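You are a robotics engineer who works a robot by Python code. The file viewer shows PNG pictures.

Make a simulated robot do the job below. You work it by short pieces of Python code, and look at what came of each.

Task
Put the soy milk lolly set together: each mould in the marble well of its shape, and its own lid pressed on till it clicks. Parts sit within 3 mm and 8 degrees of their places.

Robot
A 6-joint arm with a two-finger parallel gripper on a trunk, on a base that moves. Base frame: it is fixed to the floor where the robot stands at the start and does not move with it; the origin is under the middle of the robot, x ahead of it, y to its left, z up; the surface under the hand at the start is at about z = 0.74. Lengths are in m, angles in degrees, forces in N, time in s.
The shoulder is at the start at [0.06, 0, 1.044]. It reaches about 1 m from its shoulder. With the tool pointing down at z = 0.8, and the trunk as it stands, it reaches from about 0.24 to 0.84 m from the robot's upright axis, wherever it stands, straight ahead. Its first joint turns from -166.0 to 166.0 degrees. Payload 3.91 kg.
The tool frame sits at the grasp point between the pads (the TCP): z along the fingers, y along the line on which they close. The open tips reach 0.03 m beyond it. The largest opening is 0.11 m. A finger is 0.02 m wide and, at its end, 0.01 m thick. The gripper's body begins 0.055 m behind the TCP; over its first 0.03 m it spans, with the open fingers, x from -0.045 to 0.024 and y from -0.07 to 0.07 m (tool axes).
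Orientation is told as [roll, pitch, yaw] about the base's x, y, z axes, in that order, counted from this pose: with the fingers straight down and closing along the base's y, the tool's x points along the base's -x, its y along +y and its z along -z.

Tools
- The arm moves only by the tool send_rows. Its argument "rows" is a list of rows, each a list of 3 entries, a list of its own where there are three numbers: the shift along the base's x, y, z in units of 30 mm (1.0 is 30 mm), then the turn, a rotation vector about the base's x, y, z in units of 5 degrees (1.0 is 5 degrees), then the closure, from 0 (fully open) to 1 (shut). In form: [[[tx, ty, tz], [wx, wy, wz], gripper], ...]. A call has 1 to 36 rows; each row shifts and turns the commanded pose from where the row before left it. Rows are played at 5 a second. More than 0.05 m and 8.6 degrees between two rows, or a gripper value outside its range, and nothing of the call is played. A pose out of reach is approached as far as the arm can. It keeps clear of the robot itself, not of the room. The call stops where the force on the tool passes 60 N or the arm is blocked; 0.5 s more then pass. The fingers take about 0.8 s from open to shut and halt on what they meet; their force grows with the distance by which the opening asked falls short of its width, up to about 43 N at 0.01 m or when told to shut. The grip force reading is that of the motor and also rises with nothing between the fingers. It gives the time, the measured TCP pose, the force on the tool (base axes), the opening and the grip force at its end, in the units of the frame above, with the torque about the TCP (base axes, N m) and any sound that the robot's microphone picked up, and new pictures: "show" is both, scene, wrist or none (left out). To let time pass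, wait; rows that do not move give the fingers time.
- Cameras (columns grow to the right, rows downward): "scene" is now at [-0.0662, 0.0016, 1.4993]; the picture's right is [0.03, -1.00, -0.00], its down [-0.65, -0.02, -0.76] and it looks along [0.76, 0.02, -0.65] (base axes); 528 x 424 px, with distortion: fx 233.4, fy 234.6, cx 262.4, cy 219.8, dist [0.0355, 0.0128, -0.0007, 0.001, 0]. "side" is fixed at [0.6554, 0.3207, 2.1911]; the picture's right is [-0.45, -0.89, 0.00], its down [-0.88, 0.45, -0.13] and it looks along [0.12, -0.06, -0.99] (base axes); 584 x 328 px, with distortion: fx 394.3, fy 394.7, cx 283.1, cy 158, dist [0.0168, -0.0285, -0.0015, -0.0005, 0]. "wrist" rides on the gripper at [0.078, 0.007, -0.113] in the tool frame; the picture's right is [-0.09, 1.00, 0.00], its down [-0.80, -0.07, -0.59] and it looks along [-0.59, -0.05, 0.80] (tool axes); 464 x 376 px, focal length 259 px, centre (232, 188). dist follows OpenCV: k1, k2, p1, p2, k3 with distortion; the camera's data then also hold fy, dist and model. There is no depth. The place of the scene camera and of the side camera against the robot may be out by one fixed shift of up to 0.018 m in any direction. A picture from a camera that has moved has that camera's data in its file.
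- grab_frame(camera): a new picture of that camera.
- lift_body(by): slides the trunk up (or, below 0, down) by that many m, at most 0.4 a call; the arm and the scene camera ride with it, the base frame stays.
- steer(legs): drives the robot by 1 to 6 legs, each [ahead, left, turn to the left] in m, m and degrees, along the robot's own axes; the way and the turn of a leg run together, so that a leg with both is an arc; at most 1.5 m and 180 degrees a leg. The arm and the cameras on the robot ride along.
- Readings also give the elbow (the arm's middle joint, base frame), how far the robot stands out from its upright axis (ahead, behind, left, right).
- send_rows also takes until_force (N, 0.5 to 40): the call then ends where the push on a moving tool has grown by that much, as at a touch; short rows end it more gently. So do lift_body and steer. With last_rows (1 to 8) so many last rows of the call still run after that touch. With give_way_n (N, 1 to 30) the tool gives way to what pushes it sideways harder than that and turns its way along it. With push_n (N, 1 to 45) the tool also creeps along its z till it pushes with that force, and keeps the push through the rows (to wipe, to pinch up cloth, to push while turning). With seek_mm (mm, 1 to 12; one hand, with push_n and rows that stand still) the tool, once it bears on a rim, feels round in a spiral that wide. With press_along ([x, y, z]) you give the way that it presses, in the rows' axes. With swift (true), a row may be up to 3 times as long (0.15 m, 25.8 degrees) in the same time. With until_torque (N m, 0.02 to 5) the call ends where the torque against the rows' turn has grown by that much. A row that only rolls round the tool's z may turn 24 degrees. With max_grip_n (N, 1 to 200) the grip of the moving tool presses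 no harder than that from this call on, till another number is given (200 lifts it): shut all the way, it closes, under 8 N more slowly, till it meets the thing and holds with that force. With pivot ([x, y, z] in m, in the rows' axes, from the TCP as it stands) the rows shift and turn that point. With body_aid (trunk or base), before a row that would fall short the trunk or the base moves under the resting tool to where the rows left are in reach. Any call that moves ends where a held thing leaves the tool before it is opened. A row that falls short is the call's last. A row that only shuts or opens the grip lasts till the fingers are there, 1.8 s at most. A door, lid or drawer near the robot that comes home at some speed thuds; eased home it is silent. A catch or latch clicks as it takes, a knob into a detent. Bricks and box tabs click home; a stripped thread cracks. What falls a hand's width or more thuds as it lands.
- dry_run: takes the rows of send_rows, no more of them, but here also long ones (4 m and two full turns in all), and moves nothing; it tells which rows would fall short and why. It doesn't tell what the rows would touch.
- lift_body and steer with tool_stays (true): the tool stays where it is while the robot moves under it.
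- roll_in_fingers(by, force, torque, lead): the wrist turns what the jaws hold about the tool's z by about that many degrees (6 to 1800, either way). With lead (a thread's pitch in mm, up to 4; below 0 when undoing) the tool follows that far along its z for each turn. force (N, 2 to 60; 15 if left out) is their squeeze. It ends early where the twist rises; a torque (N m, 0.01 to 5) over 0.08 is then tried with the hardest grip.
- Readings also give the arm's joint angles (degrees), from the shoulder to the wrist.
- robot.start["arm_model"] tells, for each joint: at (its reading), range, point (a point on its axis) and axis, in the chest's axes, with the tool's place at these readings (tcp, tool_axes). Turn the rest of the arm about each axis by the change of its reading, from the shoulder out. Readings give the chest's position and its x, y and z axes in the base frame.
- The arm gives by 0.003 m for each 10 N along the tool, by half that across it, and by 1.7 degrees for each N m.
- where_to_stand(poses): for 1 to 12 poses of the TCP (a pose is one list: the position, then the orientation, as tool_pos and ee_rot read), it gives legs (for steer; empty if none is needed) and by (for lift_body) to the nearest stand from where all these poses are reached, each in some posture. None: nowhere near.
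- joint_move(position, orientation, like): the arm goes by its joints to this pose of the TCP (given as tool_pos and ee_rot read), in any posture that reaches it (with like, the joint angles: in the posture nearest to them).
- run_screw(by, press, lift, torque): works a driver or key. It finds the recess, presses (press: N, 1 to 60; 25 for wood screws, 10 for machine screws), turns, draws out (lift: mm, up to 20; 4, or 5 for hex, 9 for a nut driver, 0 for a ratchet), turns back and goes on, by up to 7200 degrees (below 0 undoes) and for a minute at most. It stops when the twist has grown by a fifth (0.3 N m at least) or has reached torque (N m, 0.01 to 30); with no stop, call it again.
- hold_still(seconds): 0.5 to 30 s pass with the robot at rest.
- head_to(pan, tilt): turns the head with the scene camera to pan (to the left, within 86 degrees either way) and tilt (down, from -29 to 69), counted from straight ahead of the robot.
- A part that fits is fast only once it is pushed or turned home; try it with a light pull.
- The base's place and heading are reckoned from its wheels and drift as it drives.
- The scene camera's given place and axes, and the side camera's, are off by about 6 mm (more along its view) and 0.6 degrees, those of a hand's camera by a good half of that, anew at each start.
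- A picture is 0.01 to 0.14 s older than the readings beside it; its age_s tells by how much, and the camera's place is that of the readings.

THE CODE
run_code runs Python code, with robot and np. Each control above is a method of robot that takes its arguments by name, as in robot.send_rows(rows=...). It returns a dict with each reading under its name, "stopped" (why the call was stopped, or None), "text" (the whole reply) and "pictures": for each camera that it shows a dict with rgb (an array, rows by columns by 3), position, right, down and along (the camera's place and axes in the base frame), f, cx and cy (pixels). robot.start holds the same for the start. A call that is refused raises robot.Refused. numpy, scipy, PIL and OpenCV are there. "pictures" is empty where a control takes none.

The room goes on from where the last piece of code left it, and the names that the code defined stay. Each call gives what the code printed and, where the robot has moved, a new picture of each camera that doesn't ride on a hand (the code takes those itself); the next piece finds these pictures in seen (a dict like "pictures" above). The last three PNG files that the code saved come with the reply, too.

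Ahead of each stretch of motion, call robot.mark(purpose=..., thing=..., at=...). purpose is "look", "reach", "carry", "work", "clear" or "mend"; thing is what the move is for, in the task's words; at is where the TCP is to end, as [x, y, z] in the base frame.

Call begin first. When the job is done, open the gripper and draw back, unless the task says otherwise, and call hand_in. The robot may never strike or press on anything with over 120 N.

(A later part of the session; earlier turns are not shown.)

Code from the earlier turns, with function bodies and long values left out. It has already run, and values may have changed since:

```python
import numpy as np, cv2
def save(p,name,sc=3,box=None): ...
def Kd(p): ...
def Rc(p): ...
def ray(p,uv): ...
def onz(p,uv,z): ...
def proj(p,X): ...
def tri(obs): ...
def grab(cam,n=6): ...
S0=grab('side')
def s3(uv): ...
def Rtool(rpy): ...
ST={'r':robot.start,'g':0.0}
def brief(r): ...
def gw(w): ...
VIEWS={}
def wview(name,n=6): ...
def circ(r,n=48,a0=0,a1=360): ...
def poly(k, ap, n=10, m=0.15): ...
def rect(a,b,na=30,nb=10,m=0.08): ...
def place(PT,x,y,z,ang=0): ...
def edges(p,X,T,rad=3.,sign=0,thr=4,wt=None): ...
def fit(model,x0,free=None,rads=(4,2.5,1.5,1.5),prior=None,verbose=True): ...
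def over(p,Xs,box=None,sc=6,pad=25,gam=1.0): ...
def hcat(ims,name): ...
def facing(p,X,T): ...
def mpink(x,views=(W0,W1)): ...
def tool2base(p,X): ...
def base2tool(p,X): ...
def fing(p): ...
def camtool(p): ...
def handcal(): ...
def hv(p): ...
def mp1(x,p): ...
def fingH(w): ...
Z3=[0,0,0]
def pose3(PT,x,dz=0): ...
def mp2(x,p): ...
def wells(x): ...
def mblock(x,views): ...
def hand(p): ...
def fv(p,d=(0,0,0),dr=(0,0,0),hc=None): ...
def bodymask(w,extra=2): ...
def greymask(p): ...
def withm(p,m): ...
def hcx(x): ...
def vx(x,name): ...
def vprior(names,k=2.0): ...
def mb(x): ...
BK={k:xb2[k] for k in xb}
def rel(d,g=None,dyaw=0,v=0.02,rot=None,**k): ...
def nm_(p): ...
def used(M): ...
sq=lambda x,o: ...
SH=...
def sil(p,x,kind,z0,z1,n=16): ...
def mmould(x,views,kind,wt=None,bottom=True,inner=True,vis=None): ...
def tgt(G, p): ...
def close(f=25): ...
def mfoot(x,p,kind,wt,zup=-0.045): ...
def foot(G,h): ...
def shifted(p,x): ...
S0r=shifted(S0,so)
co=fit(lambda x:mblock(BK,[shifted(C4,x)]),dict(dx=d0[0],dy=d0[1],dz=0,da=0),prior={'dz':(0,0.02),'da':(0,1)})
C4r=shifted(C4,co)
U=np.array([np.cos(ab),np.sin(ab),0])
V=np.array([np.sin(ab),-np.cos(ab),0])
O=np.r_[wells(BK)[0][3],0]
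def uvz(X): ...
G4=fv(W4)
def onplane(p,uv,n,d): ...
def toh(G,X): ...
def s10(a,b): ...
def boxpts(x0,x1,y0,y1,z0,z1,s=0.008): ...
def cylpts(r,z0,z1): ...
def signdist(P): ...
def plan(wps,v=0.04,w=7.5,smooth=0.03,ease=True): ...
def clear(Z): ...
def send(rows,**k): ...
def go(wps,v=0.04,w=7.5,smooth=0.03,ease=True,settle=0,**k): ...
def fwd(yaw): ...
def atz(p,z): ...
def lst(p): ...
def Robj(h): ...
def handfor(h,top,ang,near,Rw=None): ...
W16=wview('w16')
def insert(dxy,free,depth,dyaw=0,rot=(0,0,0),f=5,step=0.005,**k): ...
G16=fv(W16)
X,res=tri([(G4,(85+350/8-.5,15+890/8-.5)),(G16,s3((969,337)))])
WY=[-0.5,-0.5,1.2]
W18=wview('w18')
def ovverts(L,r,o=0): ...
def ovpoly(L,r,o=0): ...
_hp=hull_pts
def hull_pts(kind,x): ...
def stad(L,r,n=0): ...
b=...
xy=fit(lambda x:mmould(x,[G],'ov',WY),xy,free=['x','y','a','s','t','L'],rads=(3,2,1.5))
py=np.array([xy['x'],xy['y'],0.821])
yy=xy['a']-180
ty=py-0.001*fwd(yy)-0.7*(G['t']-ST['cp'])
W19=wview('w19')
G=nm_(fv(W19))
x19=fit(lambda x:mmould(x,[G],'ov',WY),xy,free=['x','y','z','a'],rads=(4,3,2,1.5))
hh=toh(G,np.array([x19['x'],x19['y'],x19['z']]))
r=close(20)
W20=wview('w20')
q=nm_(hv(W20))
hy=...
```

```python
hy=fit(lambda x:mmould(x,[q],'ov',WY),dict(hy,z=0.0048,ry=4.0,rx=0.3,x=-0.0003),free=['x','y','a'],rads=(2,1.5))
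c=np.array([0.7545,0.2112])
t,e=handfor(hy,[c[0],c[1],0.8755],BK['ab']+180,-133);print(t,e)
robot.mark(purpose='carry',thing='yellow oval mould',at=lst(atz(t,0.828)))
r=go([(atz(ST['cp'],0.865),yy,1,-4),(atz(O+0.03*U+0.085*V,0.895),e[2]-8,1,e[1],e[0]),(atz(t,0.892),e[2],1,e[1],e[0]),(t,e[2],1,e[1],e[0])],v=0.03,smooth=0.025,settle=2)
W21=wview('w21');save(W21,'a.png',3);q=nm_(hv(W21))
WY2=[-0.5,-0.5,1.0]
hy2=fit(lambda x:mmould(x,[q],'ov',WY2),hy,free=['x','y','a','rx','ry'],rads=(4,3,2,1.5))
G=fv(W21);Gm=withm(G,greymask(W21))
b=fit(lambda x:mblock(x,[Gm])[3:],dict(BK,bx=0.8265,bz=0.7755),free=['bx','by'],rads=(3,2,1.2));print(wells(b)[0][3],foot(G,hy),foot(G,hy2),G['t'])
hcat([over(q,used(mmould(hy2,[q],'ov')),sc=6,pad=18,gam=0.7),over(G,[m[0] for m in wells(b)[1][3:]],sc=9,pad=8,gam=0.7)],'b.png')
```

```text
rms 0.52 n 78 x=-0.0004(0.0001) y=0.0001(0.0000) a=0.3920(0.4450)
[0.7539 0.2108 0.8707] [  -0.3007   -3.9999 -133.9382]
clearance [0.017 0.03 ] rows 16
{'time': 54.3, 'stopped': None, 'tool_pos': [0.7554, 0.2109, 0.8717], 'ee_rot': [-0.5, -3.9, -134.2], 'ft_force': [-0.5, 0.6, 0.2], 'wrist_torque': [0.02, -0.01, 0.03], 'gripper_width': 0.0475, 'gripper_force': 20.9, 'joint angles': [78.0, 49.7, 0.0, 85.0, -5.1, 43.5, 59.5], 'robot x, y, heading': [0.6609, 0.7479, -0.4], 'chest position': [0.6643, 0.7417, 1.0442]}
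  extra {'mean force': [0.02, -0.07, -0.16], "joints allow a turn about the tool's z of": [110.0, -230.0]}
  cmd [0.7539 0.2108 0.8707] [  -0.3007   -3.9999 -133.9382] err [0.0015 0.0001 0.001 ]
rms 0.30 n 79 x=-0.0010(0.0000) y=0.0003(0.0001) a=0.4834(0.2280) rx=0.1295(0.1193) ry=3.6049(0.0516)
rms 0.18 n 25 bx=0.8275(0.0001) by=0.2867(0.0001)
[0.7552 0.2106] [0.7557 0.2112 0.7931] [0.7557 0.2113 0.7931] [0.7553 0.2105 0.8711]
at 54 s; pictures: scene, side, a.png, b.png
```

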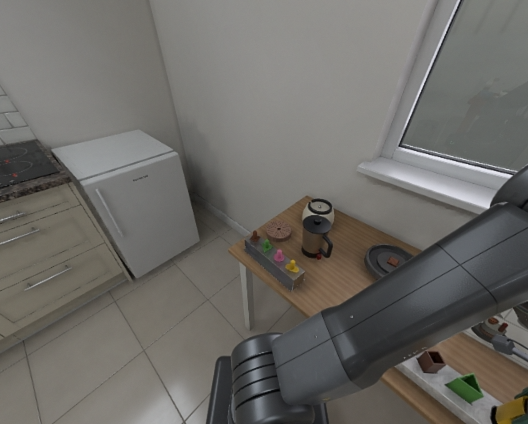

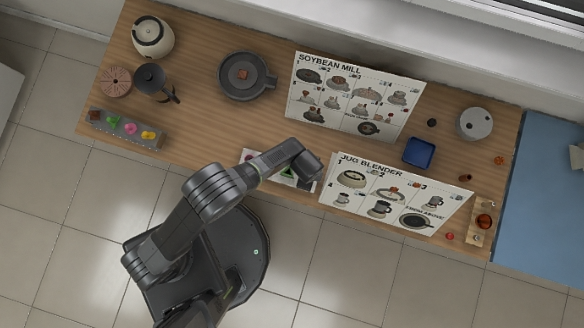

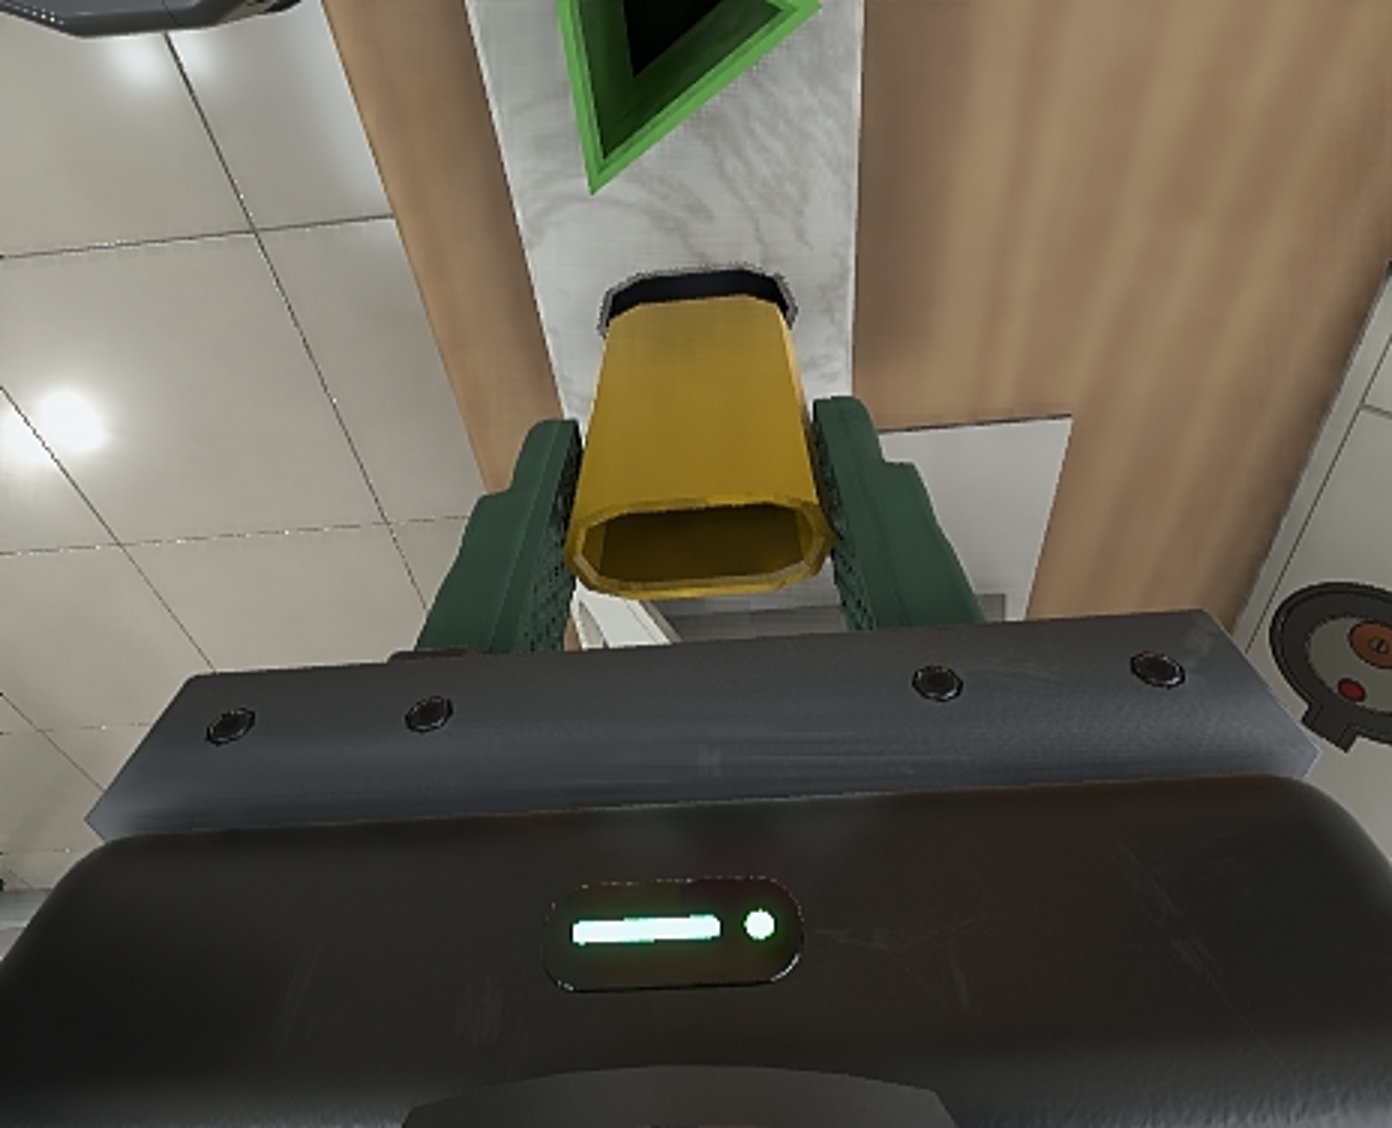

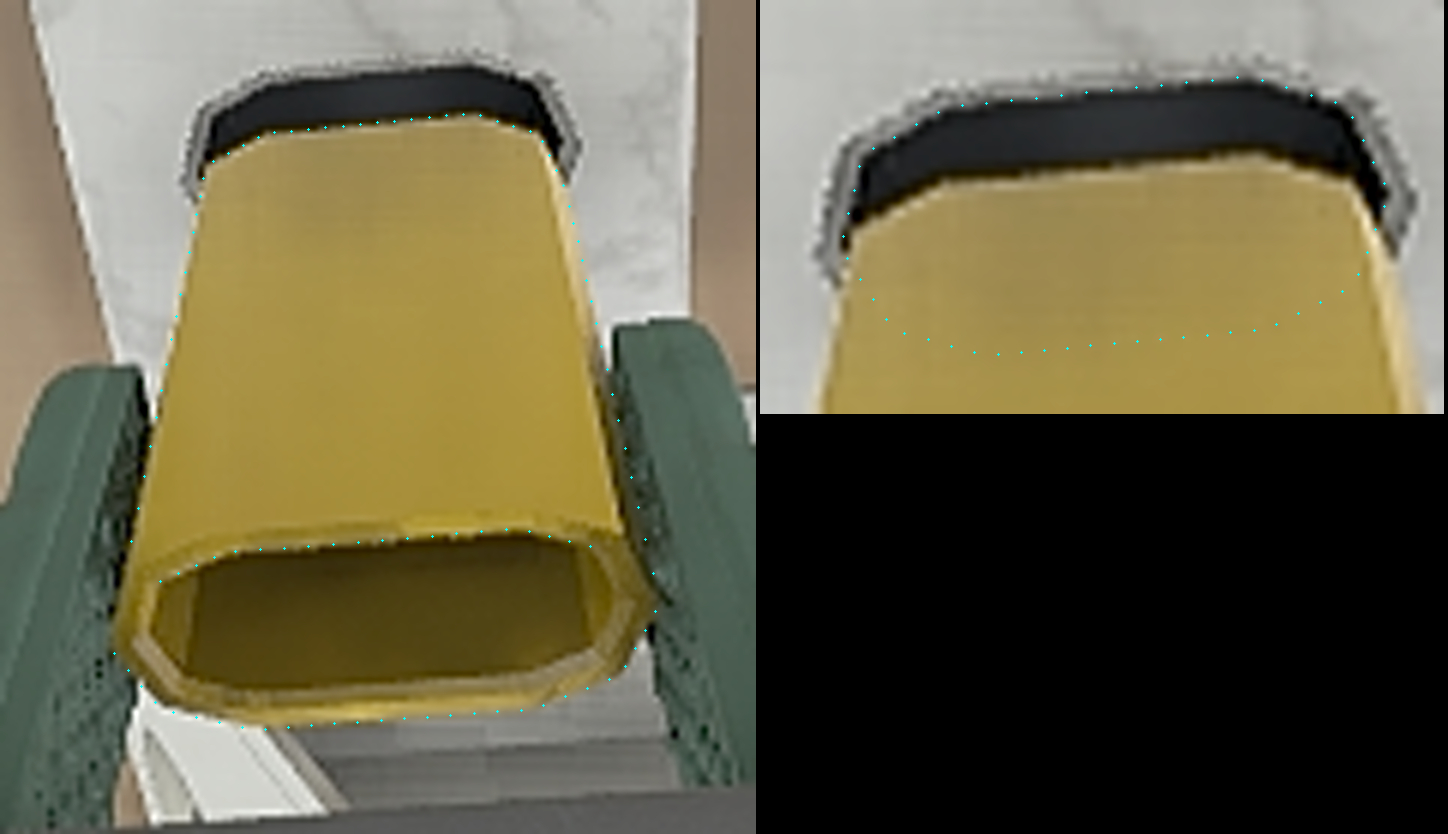

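```python
r=insert([-0.0004,-0.0006],0.008,0.043,f=7,step=0.0045)
W22=wview('w22');save(W22,'a.png',2)
C2=grab('scene',10);C2r=shifted(C2,co)
save(C2,'b.png',14,(235,220,320,298))
save(S0,'c.png',16,(80,100,172,156))
```

```text
{'time': 57.1, 'stopped': "stopped in row 12: the force on the tool changed by as much as was asked; the commanded pose now lies on the row's line, as far along as the tool got", 'tool_pos': [0.7535, 0.2114, 0.8296], 'ee_rot': [-0.3, -3.9, -134.2], 'ft_force': [0.6, -0.4, -0.1], 'wrist_torque': [-0.06, -0.1, -0.01], 'gripper_width': 0.0475, 'gripper_force': 20.8, 'joint angles': [78.1, 54.1, 0.0, 85.4, -5.6, 38.6, 60.1], 'robot x, y, heading': [0.6609, 0.7479, -0.4], 'chest position': [0.6643, 0.7416, 1.0441]}
  extra {"joints allow a turn about the tool's z of": [110.0, -230.0], 'stopped in row 12': "the force on the tool changed by as much as was asked; the commanded pose now lies on the row's line, as far along as the tool got"}
  err [-0.      0.0012  0.    ]
at 57 s; pictures: scene, side, a.png, b.png, c.png
```

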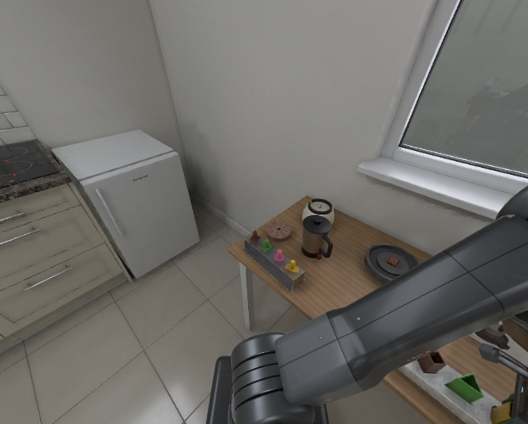

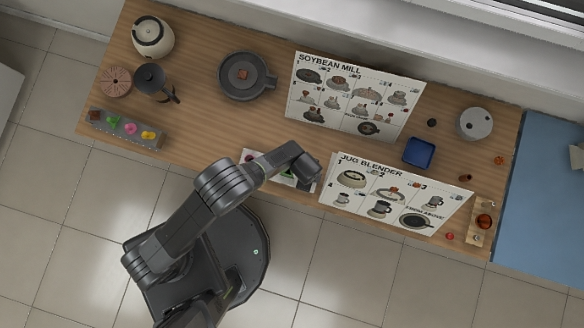

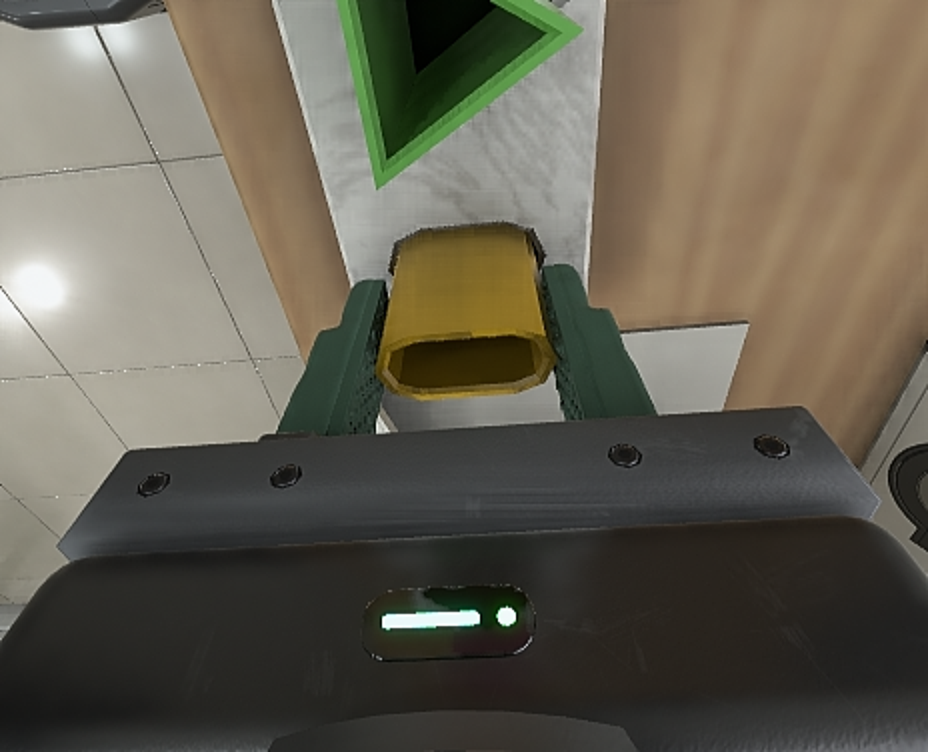

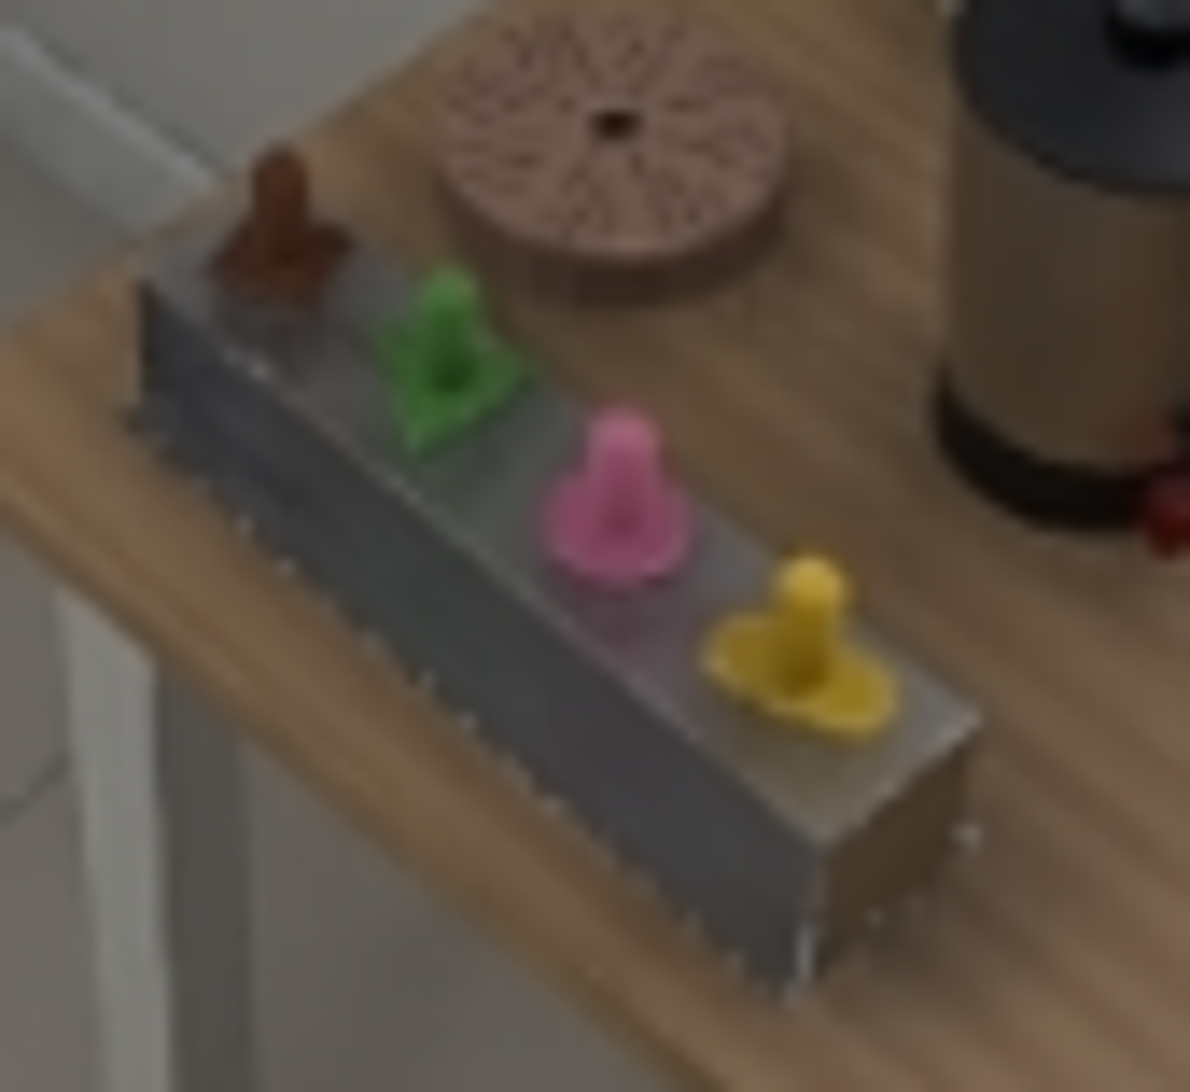

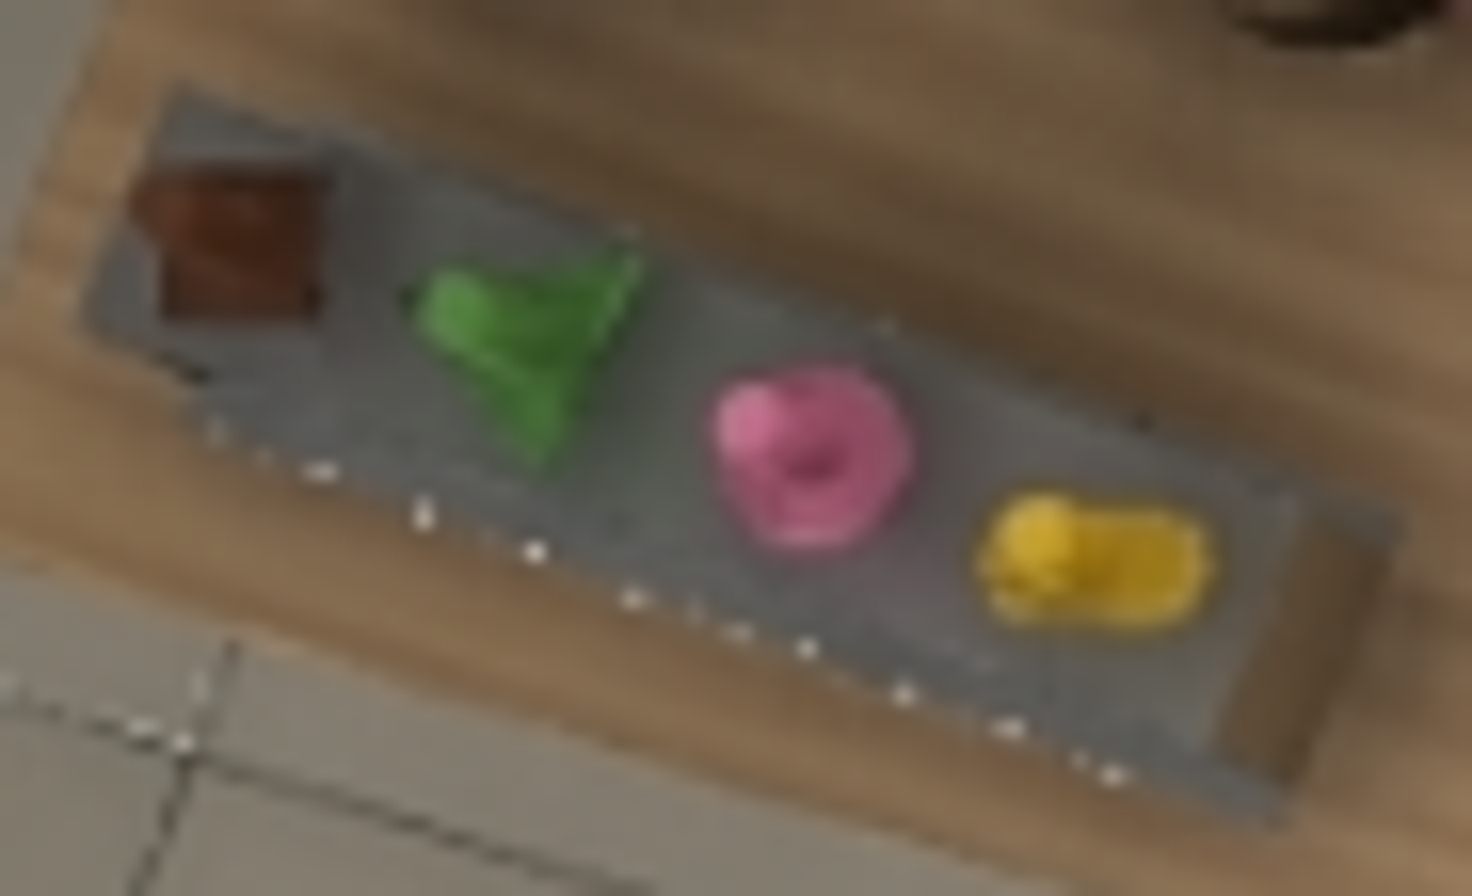

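```python
def c14(a,b): return (235+a/14-.5,220+b/14-.5)
def s16(a,b): return (80+a/16-.5,100+b/16-.5)
LID={}
for n,k1,k2,f1,f2 in(('brown',(279,172),(168,203),(283,257),(243,243)),('green',(447,292),(455,308),(442,375),(533,342)),('pink',(622,440),(754,421),(618,528),(815,455)),('yellow',(811,586),(1037,532),(801,676),(1096,567))):
    K,r1=tri([(C2r,c14(*k1)),(S0r,s16(*k2))]);F,r2=tri([(C2r,c14(*f1)),(S0r,s16(*f2))]);LID[n]=(K,F);print(n,K,r1,F,r2)
print('rack corner',tri([(C2r,c14(820,840)),(S0r,s16(1212,752))]),tri([(C2r,c14(795,995)),(S0r,s16(1283,828))]))
print('jug knob',tri([(C2r,c14(1155,0)),(S0r,s3((444,228)))]))
def ang(p,a,b,z=0.815): d=onz(p,b,z)-onz(p,a,z);return np.degrees(np.arctan2(d[1],d[0])).round(1),np.linalg.norm(d).round(4)
print('yellow axis',ang(S0r,s16(1214,568),s16(978,566)),ang(C2r,c14(900,702),c14(702,650)))
print('brown edge',ang(S0r,s16(322,324),s16(160,322)))
print('green edge',ang(S0r,s16(548,478),s16(640,242)))
print(fv(W22)['t'])
```

```text
brown [1.2969 0.7921 0.8391] [0.0027, 0.0027] [1.2963 0.7918 0.8049] [0.0026, 0.0026]
green [1.2458 0.7434 0.8424] [0.0019, 0.0019] [1.2469 0.7432 0.8061] [0.0035, 0.0035]
pink [1.1957 0.6962 0.8376] [0.0017, 0.0017] [1.1956 0.6961 0.8023] [0.0013, 0.0013]
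yellow [1.1449 0.6501 0.8398] [0.0012, 0.0012] [1.144  0.6499 0.8044] [0.0014, 0.0014]
rack corner (array([1.0982, 0.647 , 0.7953]), [0.0029, 0.0029]) (array([1.0899, 0.6507, 0.7406]), [0.0018, 0.0018])
jug knob (array([1.2966, 0.5465, 0.9078]), [0.0028, 0.0028])
yellow axis (np.float64(63.1), np.float64(0.052)) (np.float64(72.4), np.float64(0.0525))
brown edge (np.float64(62.9), np.float64(0.0359))
green edge (np.float64(-44.5), np.float64(0.0562))
[0.7544 0.2114 0.8294]
at 57 s; pictures: none, as the robot has not moved
```

```python
ST['cp']+=np.array([0.0004,0.0005,-0.0005])
robot.mark(purpose='clear',thing='yellow oval mould',at=lst(atz(ST['cp'],0.89)))
r=send([[Z3,Z3,gw(0.064)]]);brief(r)
W23=wview('w23');G=nm_(fv(W23))
x23=fit(lambda x:mmould(x,[G],'ov',WY2,bottom=False,vis=0.052),dict(xy,x=0.755,y=0.211,z=0.833,a=BK['ab']),free=['x','y','z','a'],rads=(4,3,2,1.5))
pl=(LID['yellow'][0]+LID['yellow'][1])/2
robot.mark(purpose='reach',thing='yellow lid',at=lst(atz(pl,0.838)))
r=go([(atz(ST['cp'],0.89),ST['cr'][2],gw(0.064),-4),(atz(ST['cp']+0.06*U,0.90),ST['cr'][2]+5,gw(0.06),-4),(atz(pl,0.895),-27,gw(0.04))],v=0.045,smooth=0.025,settle=1)
W24=wview('w24');save(W24,'a.png',3)
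```

```text
{'time': 57.7, 'stopped': None, 'tool_pos': [0.7539, 0.2118, 0.8264], 'ee_rot': [-0.4, -3.9, -134.2], 'ft_force': [-0.6, -0.1, -0.3], 'wrist_torque': [-0.02, 0.04, 0.0], 'gripper_width': 0.0642, 'gripper_force': 0.0, 'joint angles': [78.1, 54.2, 0.0, 85.4, -5.5, 38.6, 60.0], 'robot x, y, heading': [0.6609, 0.7479, -0.4], 'chest position': [0.6643, 0.7416, 1.0442]}
  extra {'mean force': [0.31, -0.15, 0.34], "joints allow a turn about the tool's z of": [110.0, -230.0]}
rms 0.27 n 71 x=0.7543(0.0001) y=0.2110(0.0001) z=0.8320(0.0002) a=46.4107(0.1760)
clearance [0.017 0.16 ] rows 18
{'time': 63.0, 'stopped': None, 'tool_pos': [1.1429, 0.6498, 0.8943], 'ee_rot': [0.2, 0.2, -27.1], 'ft_force': [-0.2, -0.1, -0.5], 'wrist_torque': [0.0, -0.04, 0.0], 'gripper_width': 0.0389, 'gripper_force': 0.1, 'joint angles': [3.6, 39.2, 0.0, 101.3, 0.3, 39.6, 22.8], 'robot x, y, heading': [0.6609, 0.7479, -0.4], 'chest position': [0.665, 0.746, 1.0436]}
  extra {"joints allow a turn about the tool's z of": [150.0, -190.0]}
  cmd [1.1444 0.65   0.895 ] [  0.   0. -27.] err [-0.0015 -0.0002 -0.0007]
at 63 s; pictures: scene, side, a.png
```

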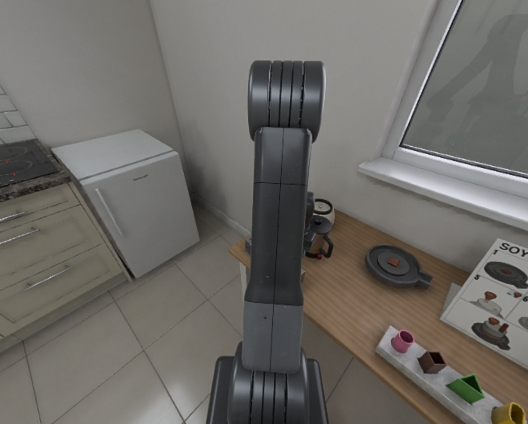

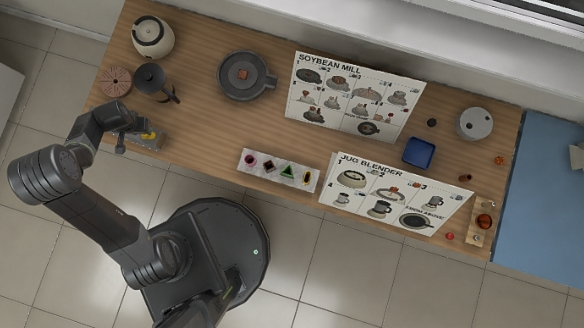

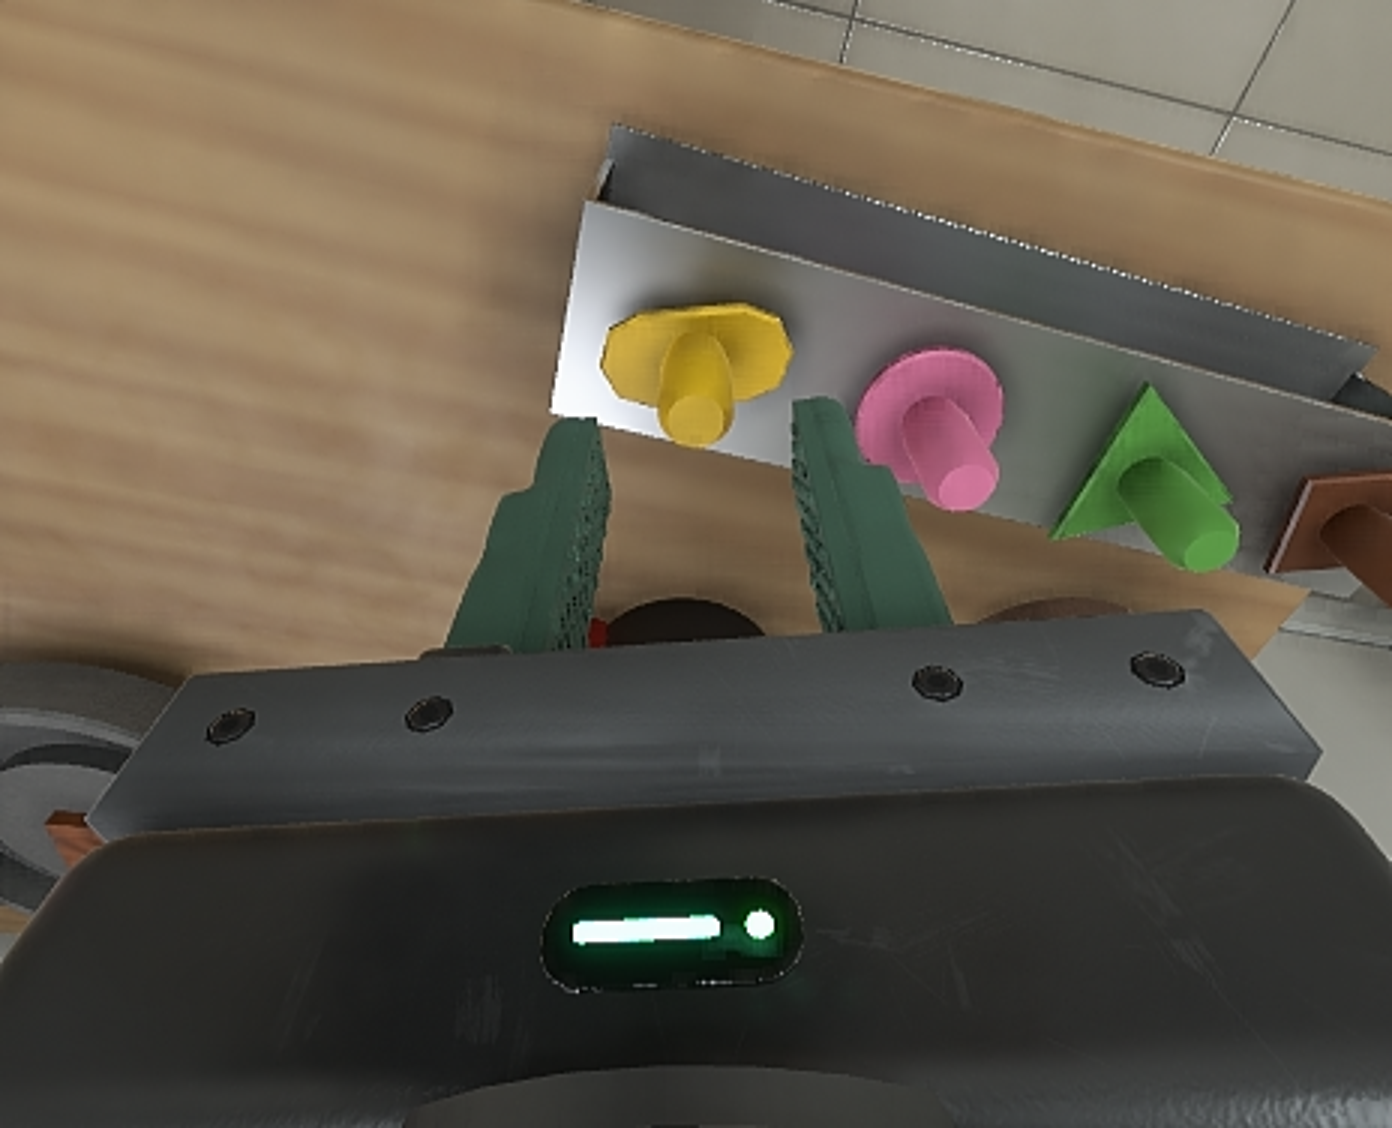

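```python
G24=nm_(fv(W24))
save(W24,'a.png',6,(190,90,464,210))
KIND={'yellow':'ov','pink':'ro','green':'tr','brown':'sq'}
WT={'yellow':[-.5,-.5,1.0],'pink':[-.7,1.0,-.3],'green':[.5,-1,.5],'brown':[-1.2,.6,.6]}
def mlid(x,p,col,top=True,stem=True):
    k=KIND[col];wt=WT[col];M=[]
    Xh=np.r_[pose3(circ(x['rh']+0.0015,16),x,0)[0],pose3(circ(x['rh']+0.0015,16),x,x['hh'])[0]]
    hull=cv2.convexHull(proj(p,Xh).astype(np.float32))
    X,T=pose3(SH[k](x,0),x);f=facing(p,X,T)
    out=np.array([cv2.pointPolygonTest(hull,(float(a),float(b)),False)<0 for a,b in proj(p,X)])
    M.append((p,X,T,dict(use=(f<0)&out,wt=wt,thr=2.5)))
    X,T=pose3(SH[k](x,0),x,-x['th']);M.append((p,X,T,dict(use=(f>=0)&out,wt=wt,thr=2.5)))
    if top: M.append((p,*pose3(circ(x['rt'],24),x,x['hh']),dict(thr=2.)))
    return M
XL={}
for col,uvt,a,s in(('yellow',(696,420),-27,0.013),('pink',(965,487),0,0.020),('green',(1209,553),-14.5,0.015)):
    P=onz(G24,s3(uvt),0.845)
    x0=dict(x=P[0],y=P[1],z=0.805,a=a,s=s,L=0.0126,th=0.003,rh=0.008,rt=0.0065,hh=0.04)
    XL[col]=fit(lambda x:mlid(x,G24,col),x0,free=['x','y','s','rt','hh']+(['a'] if col!='pink' else [])+(['L'] if col=='yellow' else []),rads=(6,4,2.5,1.5,1.5))
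print(np.hypot(XL['yellow']['x']-XL['green']['x'],XL['yellow']['y']-XL['green']['y'])/2,G24['t'])
hcat([over(G24,sum([used(mlid(XL[c],G24,c)) for c in XL],[]),sc=7,pad=8,gam=0.7)],'b.png')
```

```text
rms 0.30 n 65 x=1.1453(0.0001) y=0.6491(0.0001) s=0.0129(0.0001) rt=0.0069(0.0001) hh=0.0385(0.0002) a=-27.9427(0.2440) L=0.0133(0.0001)
rms 0.21 n 48 x=1.1965(0.0001) y=0.6960(0.0001) s=0.0205(0.0001) rt=0.0067(0.0000) hh=0.0372(0.0001)
rms 0.31 n 63 x=1.2495(0.0001) y=0.7438(0.0001) s=0.0154(0.0001) rt=0.0068(0.0001) hh=0.0369(0.0001) a=-16.4387(0.2119)
0.07040842377818769 [1.1429 0.6503 0.8942]
at 63 s; pictures: a.png, b.png
```

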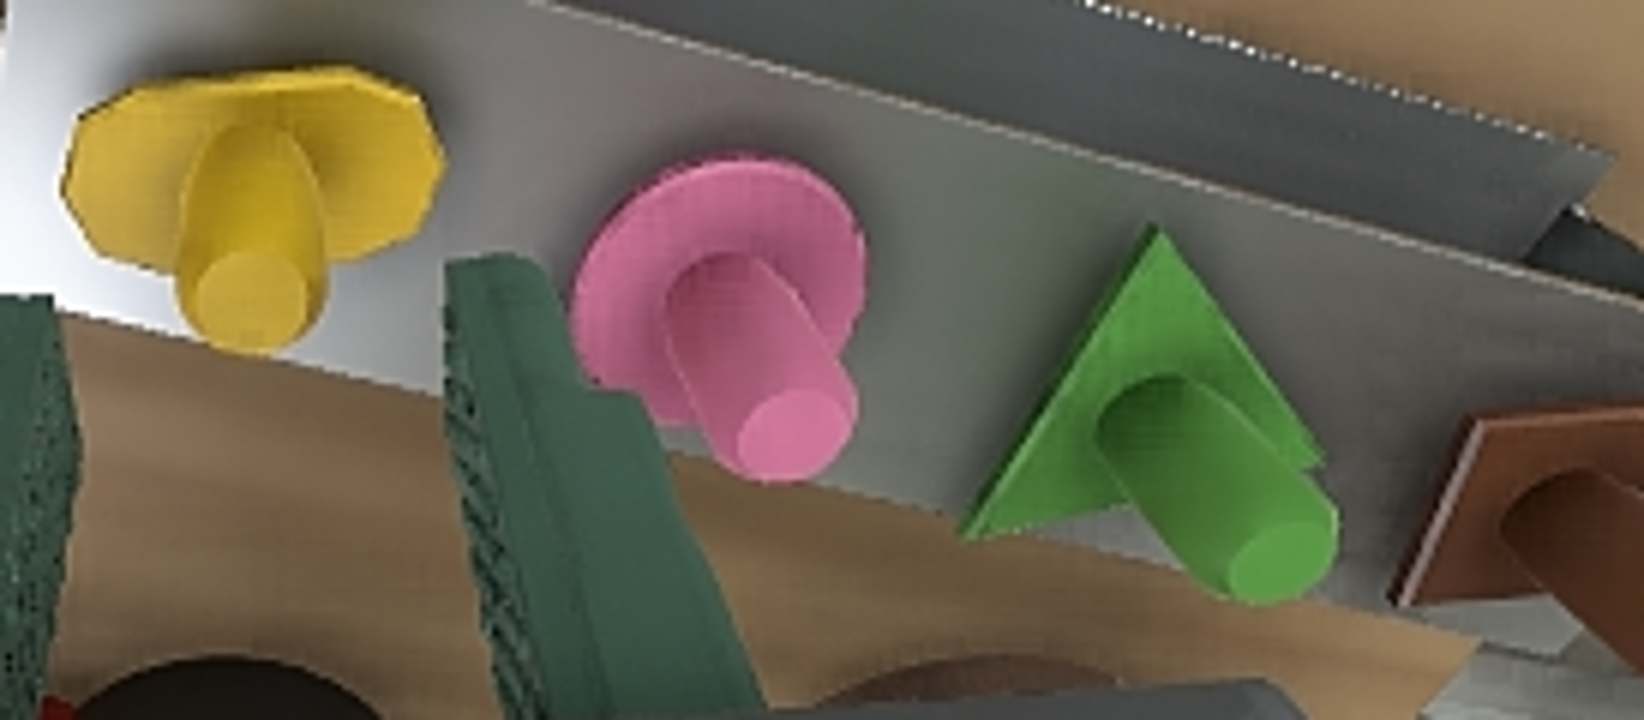

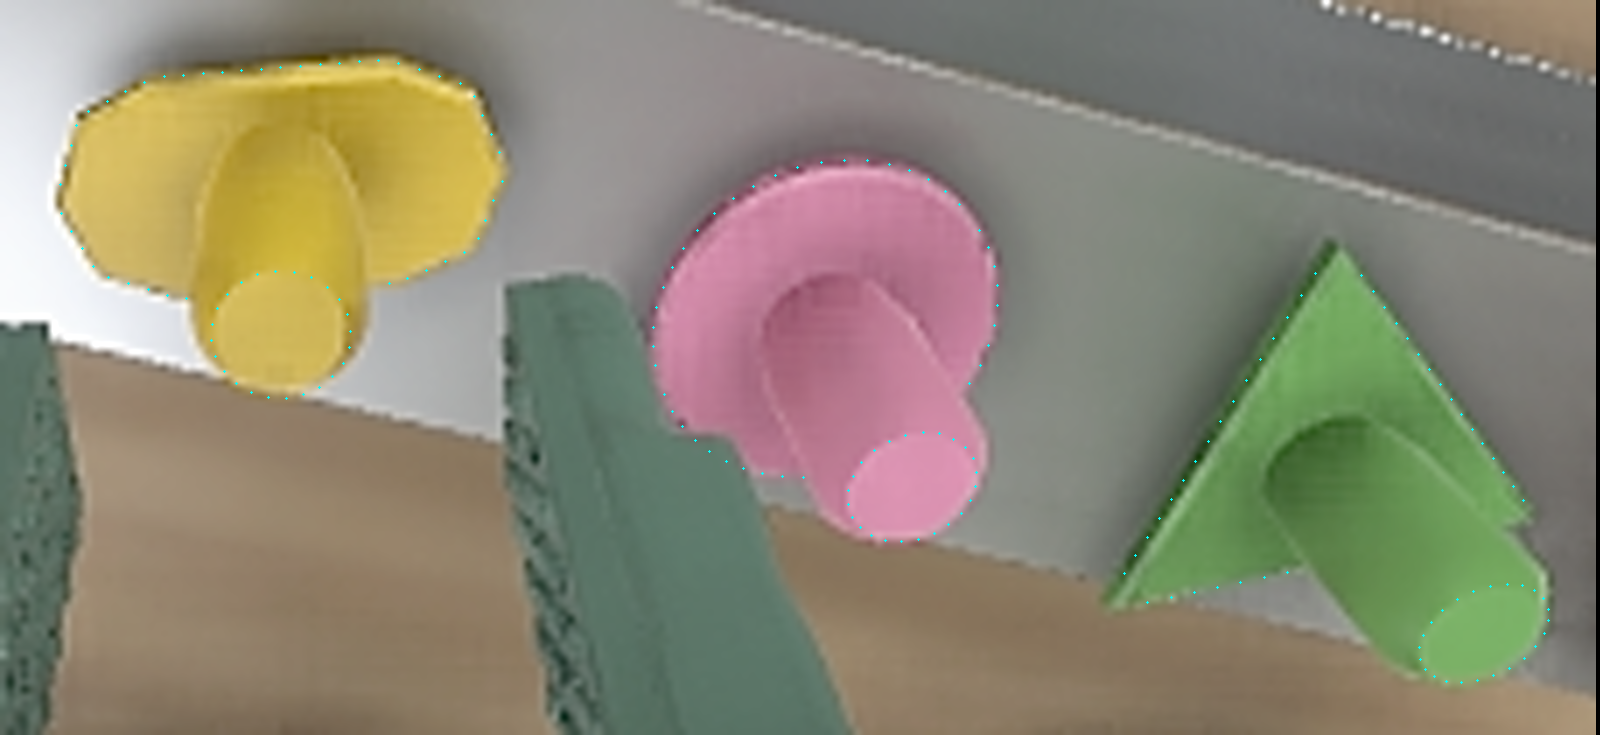

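```python
L=XL['yellow'];pl=np.array([L['x']-0.0003,L['y']+0.0002,0.806])
ST['cp']+=0.7*(G24['t']-ST['cp'])
r=go([(atz(pl,0.8395),L['a'],gw(0.032))],v=0.02)
W25=wview('w25');G25=nm_(fv(W25))
L2=fit(lambda x:mlid(x,G24,'yellow')+mlid(x,G25,'yellow'),L,free=['x','y','z','a','s','L','rt','hh'],rads=(5,3,2,1.5))
Lp=fit(lambda x:mlid(x,G24,'pink')+mlid(x,G25,'pink'),XL['pink'],free=['x','y','z','s','rt','hh'],rads=(5,3,2,1.5))
Lg=fit(lambda x:mlid(x,G24,'green')+mlid(x,G25,'green',top=False),XL['green'],free=['x','y','z','a','s','rt','hh'],rads=(5,3,2,1.5))
L3=fit(lambda x:mlid(x,G25,'yellow'),L2,free=['x','y','z','a'],rads=(3,2,1.5))
hh=toh(G25,np.array([L3['x'],L3['y'],L3['z']]));print(hh)
hcat([over(G25,used(mlid(L3,G25,'yellow'))+used(mlid(Lp,G25,'pink')),sc=6,pad=20,gam=0.7)],'b.png')
```

```text
clearance [0.567 0.428] rows 4
{'time': 64.1, 'stopped': None, 'tool_pos': [1.144, 0.648, 0.8425], 'ee_rot': [0.1, 0.2, -28.1], 'ft_force': [0.2, 2.3, 12.3], 'wrist_torque': [-0.08, 0.05, -0.03], 'gripper_width': 0.0318, 'gripper_force': 0.1, 'joint angles': [4.0, 46.1, 0.0, 101.4, 0.3, 32.7, 23.5], 'robot x, y, heading': [0.6609, 0.7479, -0.4], 'chest position': [0.6645, 0.7463, 1.044]}
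  extra {"joints allow a turn about the tool's z of": [150.0, -190.0]}
  cmd [1.145  0.6493 0.8395] [  0.       0.     -27.9427] err [-0.001  -0.0013  0.003 ]
rms 0.35 n 114 x=1.1464(0.0002) y=0.6481(0.0002) z=0.8014(0.0007) a=-27.7559(0.2389) s=0.0133(0.0001) L=0.0135(0.0001) rt=0.0068(0.0001) hh=0.0389(0.0002)
rms 0.37 n 87 x=1.1961(0.0004) y=0.6961(0.0001) z=0.8057(0.0006) s=0.0205(0.0001) rt=0.0067(0.0001) hh=0.0371(0.0002)
rms 0.35 n 91 x=1.2422(0.0006) y=0.7416(0.0002) z=0.8136(0.0006) a=-16.3289(0.1584) s=0.0147(0.0001) rt=0.0065(0.0001) hh=0.0353(0.0001)
rms 0.25 n 47 x=1.1463(0.0001) y=0.6480(0.0001) z=0.8014(0.0002) a=-27.5483(0.2548)
[ 0.0026  0.001  -0.0418]
at 64 s; pictures: scene, side, b.png
```

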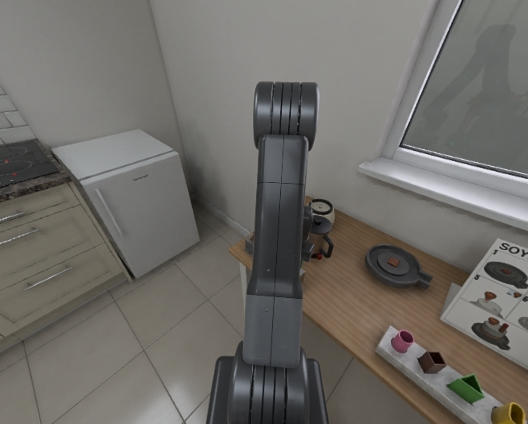

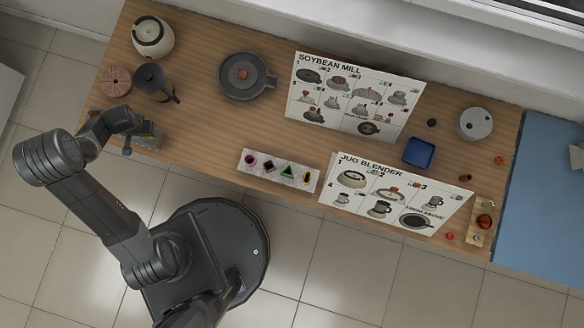

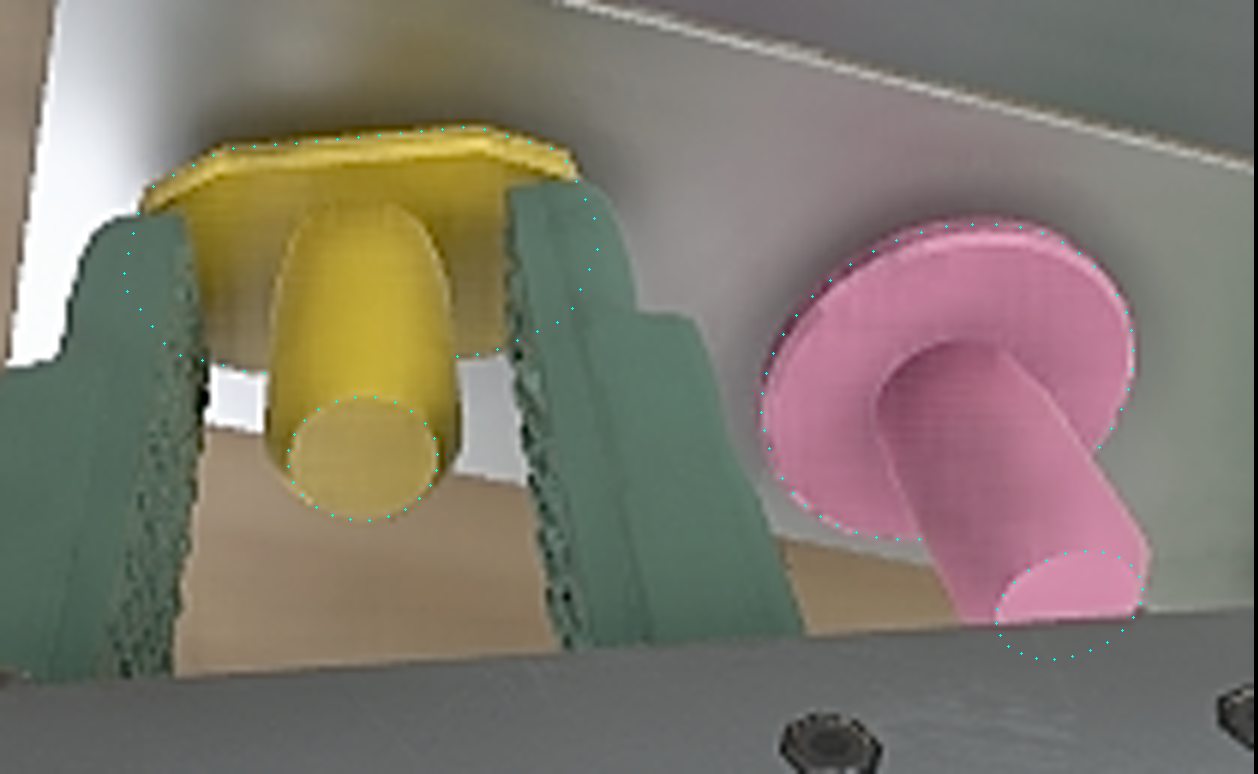

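```python
zc=G25['t'][2]-0.0312;print(zc)
for c in XL:
    XL[c]=fit(lambda x:mlid(x,G24,c),dict(XL[c],**dict(zip('xyz',onz(G24,proj(G24,[XL[c]['x'],XL[c]['y'],XL[c]['z']])[0],0.8112))),hh=0.036),free=['x','y','s','rt','hh']+(['a'] if c!='pink' else [])+(['L'] if c=='yellow' else []),rads=(3,2.5,1.5,1.5))
L3=fit(lambda x:mlid(x,G25,'yellow'),dict(XL['yellow'],z=zc),free=['x','y','a','s','L','hh','rt'],rads=(5,3,2,1.5))
hh=toh(G25,np.array([L3['x'],L3['y'],L3['z']]));print(hh)
d=np.array([L3['x'],L3['y'],0])-atz(G25['t'],0);print(d)
assert np.linalg.norm(d)<0.005
d=d*0.8;d[2]=0.005
r=send([[(d/0.03).tolist(),Z3,gw(0.032)],[Z3,Z3,1.0]],max_grip_n=40);brief(r)
W26=wview('w26');q=nm_(hv(W26))
hl=fit(lambda x:mlid(x,q,'yellow'),dict(L3,x=0,y=0,z=-0.033,a=0,rx=0,ry=0),free=['x','y','z','a','rx','ry'],rads=(5,3,2,1.5))
hcat([over(q,used(mlid(hl,q,'yellow')),sc=8,pad=20,gam=0.7)],'b.png')
```

```text
0.8119727999986083
rms 0.35 n 65 x=1.1432(0.0001) y=0.6504(0.0001) s=0.0125(0.0001) rt=0.0067(0.0001) hh=0.0373(0.0003) a=-27.8988(0.2947) L=0.0129(0.0001)
rms 0.22 n 47 x=1.1929(0.0001) y=0.6958(0.0001) s=0.0199(0.0001) rt=0.0065(0.0000) hh=0.0360(0.0001)
rms 0.30 n 63 x=1.2443(0.0001) y=0.7422(0.0001) s=0.0149(0.0001) rt=0.0066(0.0001) hh=0.0357(0.0001) a=-16.4050(0.2140)
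rms 0.22 n 45 x=1.1418(0.0001) y=0.6508(0.0001) a=-27.3793(0.2049) s=0.0124(0.0001) L=0.0129(0.0002) hh=0.0360(0.0001) rt=0.0063(0.0000)
[-0.0028  0.0014 -0.0312]
[-0.0019  0.0027  0.    ]
{'time': 65.1, 'stopped': None, 'tool_pos': [1.1433, 0.6504, 0.8433], 'ee_rot': [0.0, 0.2, -28.1], 'ft_force': [-1.1, -1.9, 0.5], 'wrist_torque': [-0.06, 0.03, -0.01], 'gripper_width': 0.0168, 'gripper_force': 43.2, 'joint angles': [3.6, 45.8, 0.0, 101.8, 0.2, 32.7, 24.0], 'robot x, y, heading': [0.6609, 0.7479, -0.4], 'chest position': [0.6652, 0.7458, 1.0436]}
  extra {"joints allow a turn about the tool's z of": [150.0, -190.0]}
rms 0.26 n 41 x=-0.0015(0.0002) y=0.0004(0.0001) z=-0.0311(0.0005) a=0.3737(0.3015) rx=-0.1961(0.1837) ry=-0.1369(0.2494)
at 65 s; pictures: scene, side, b.png
```

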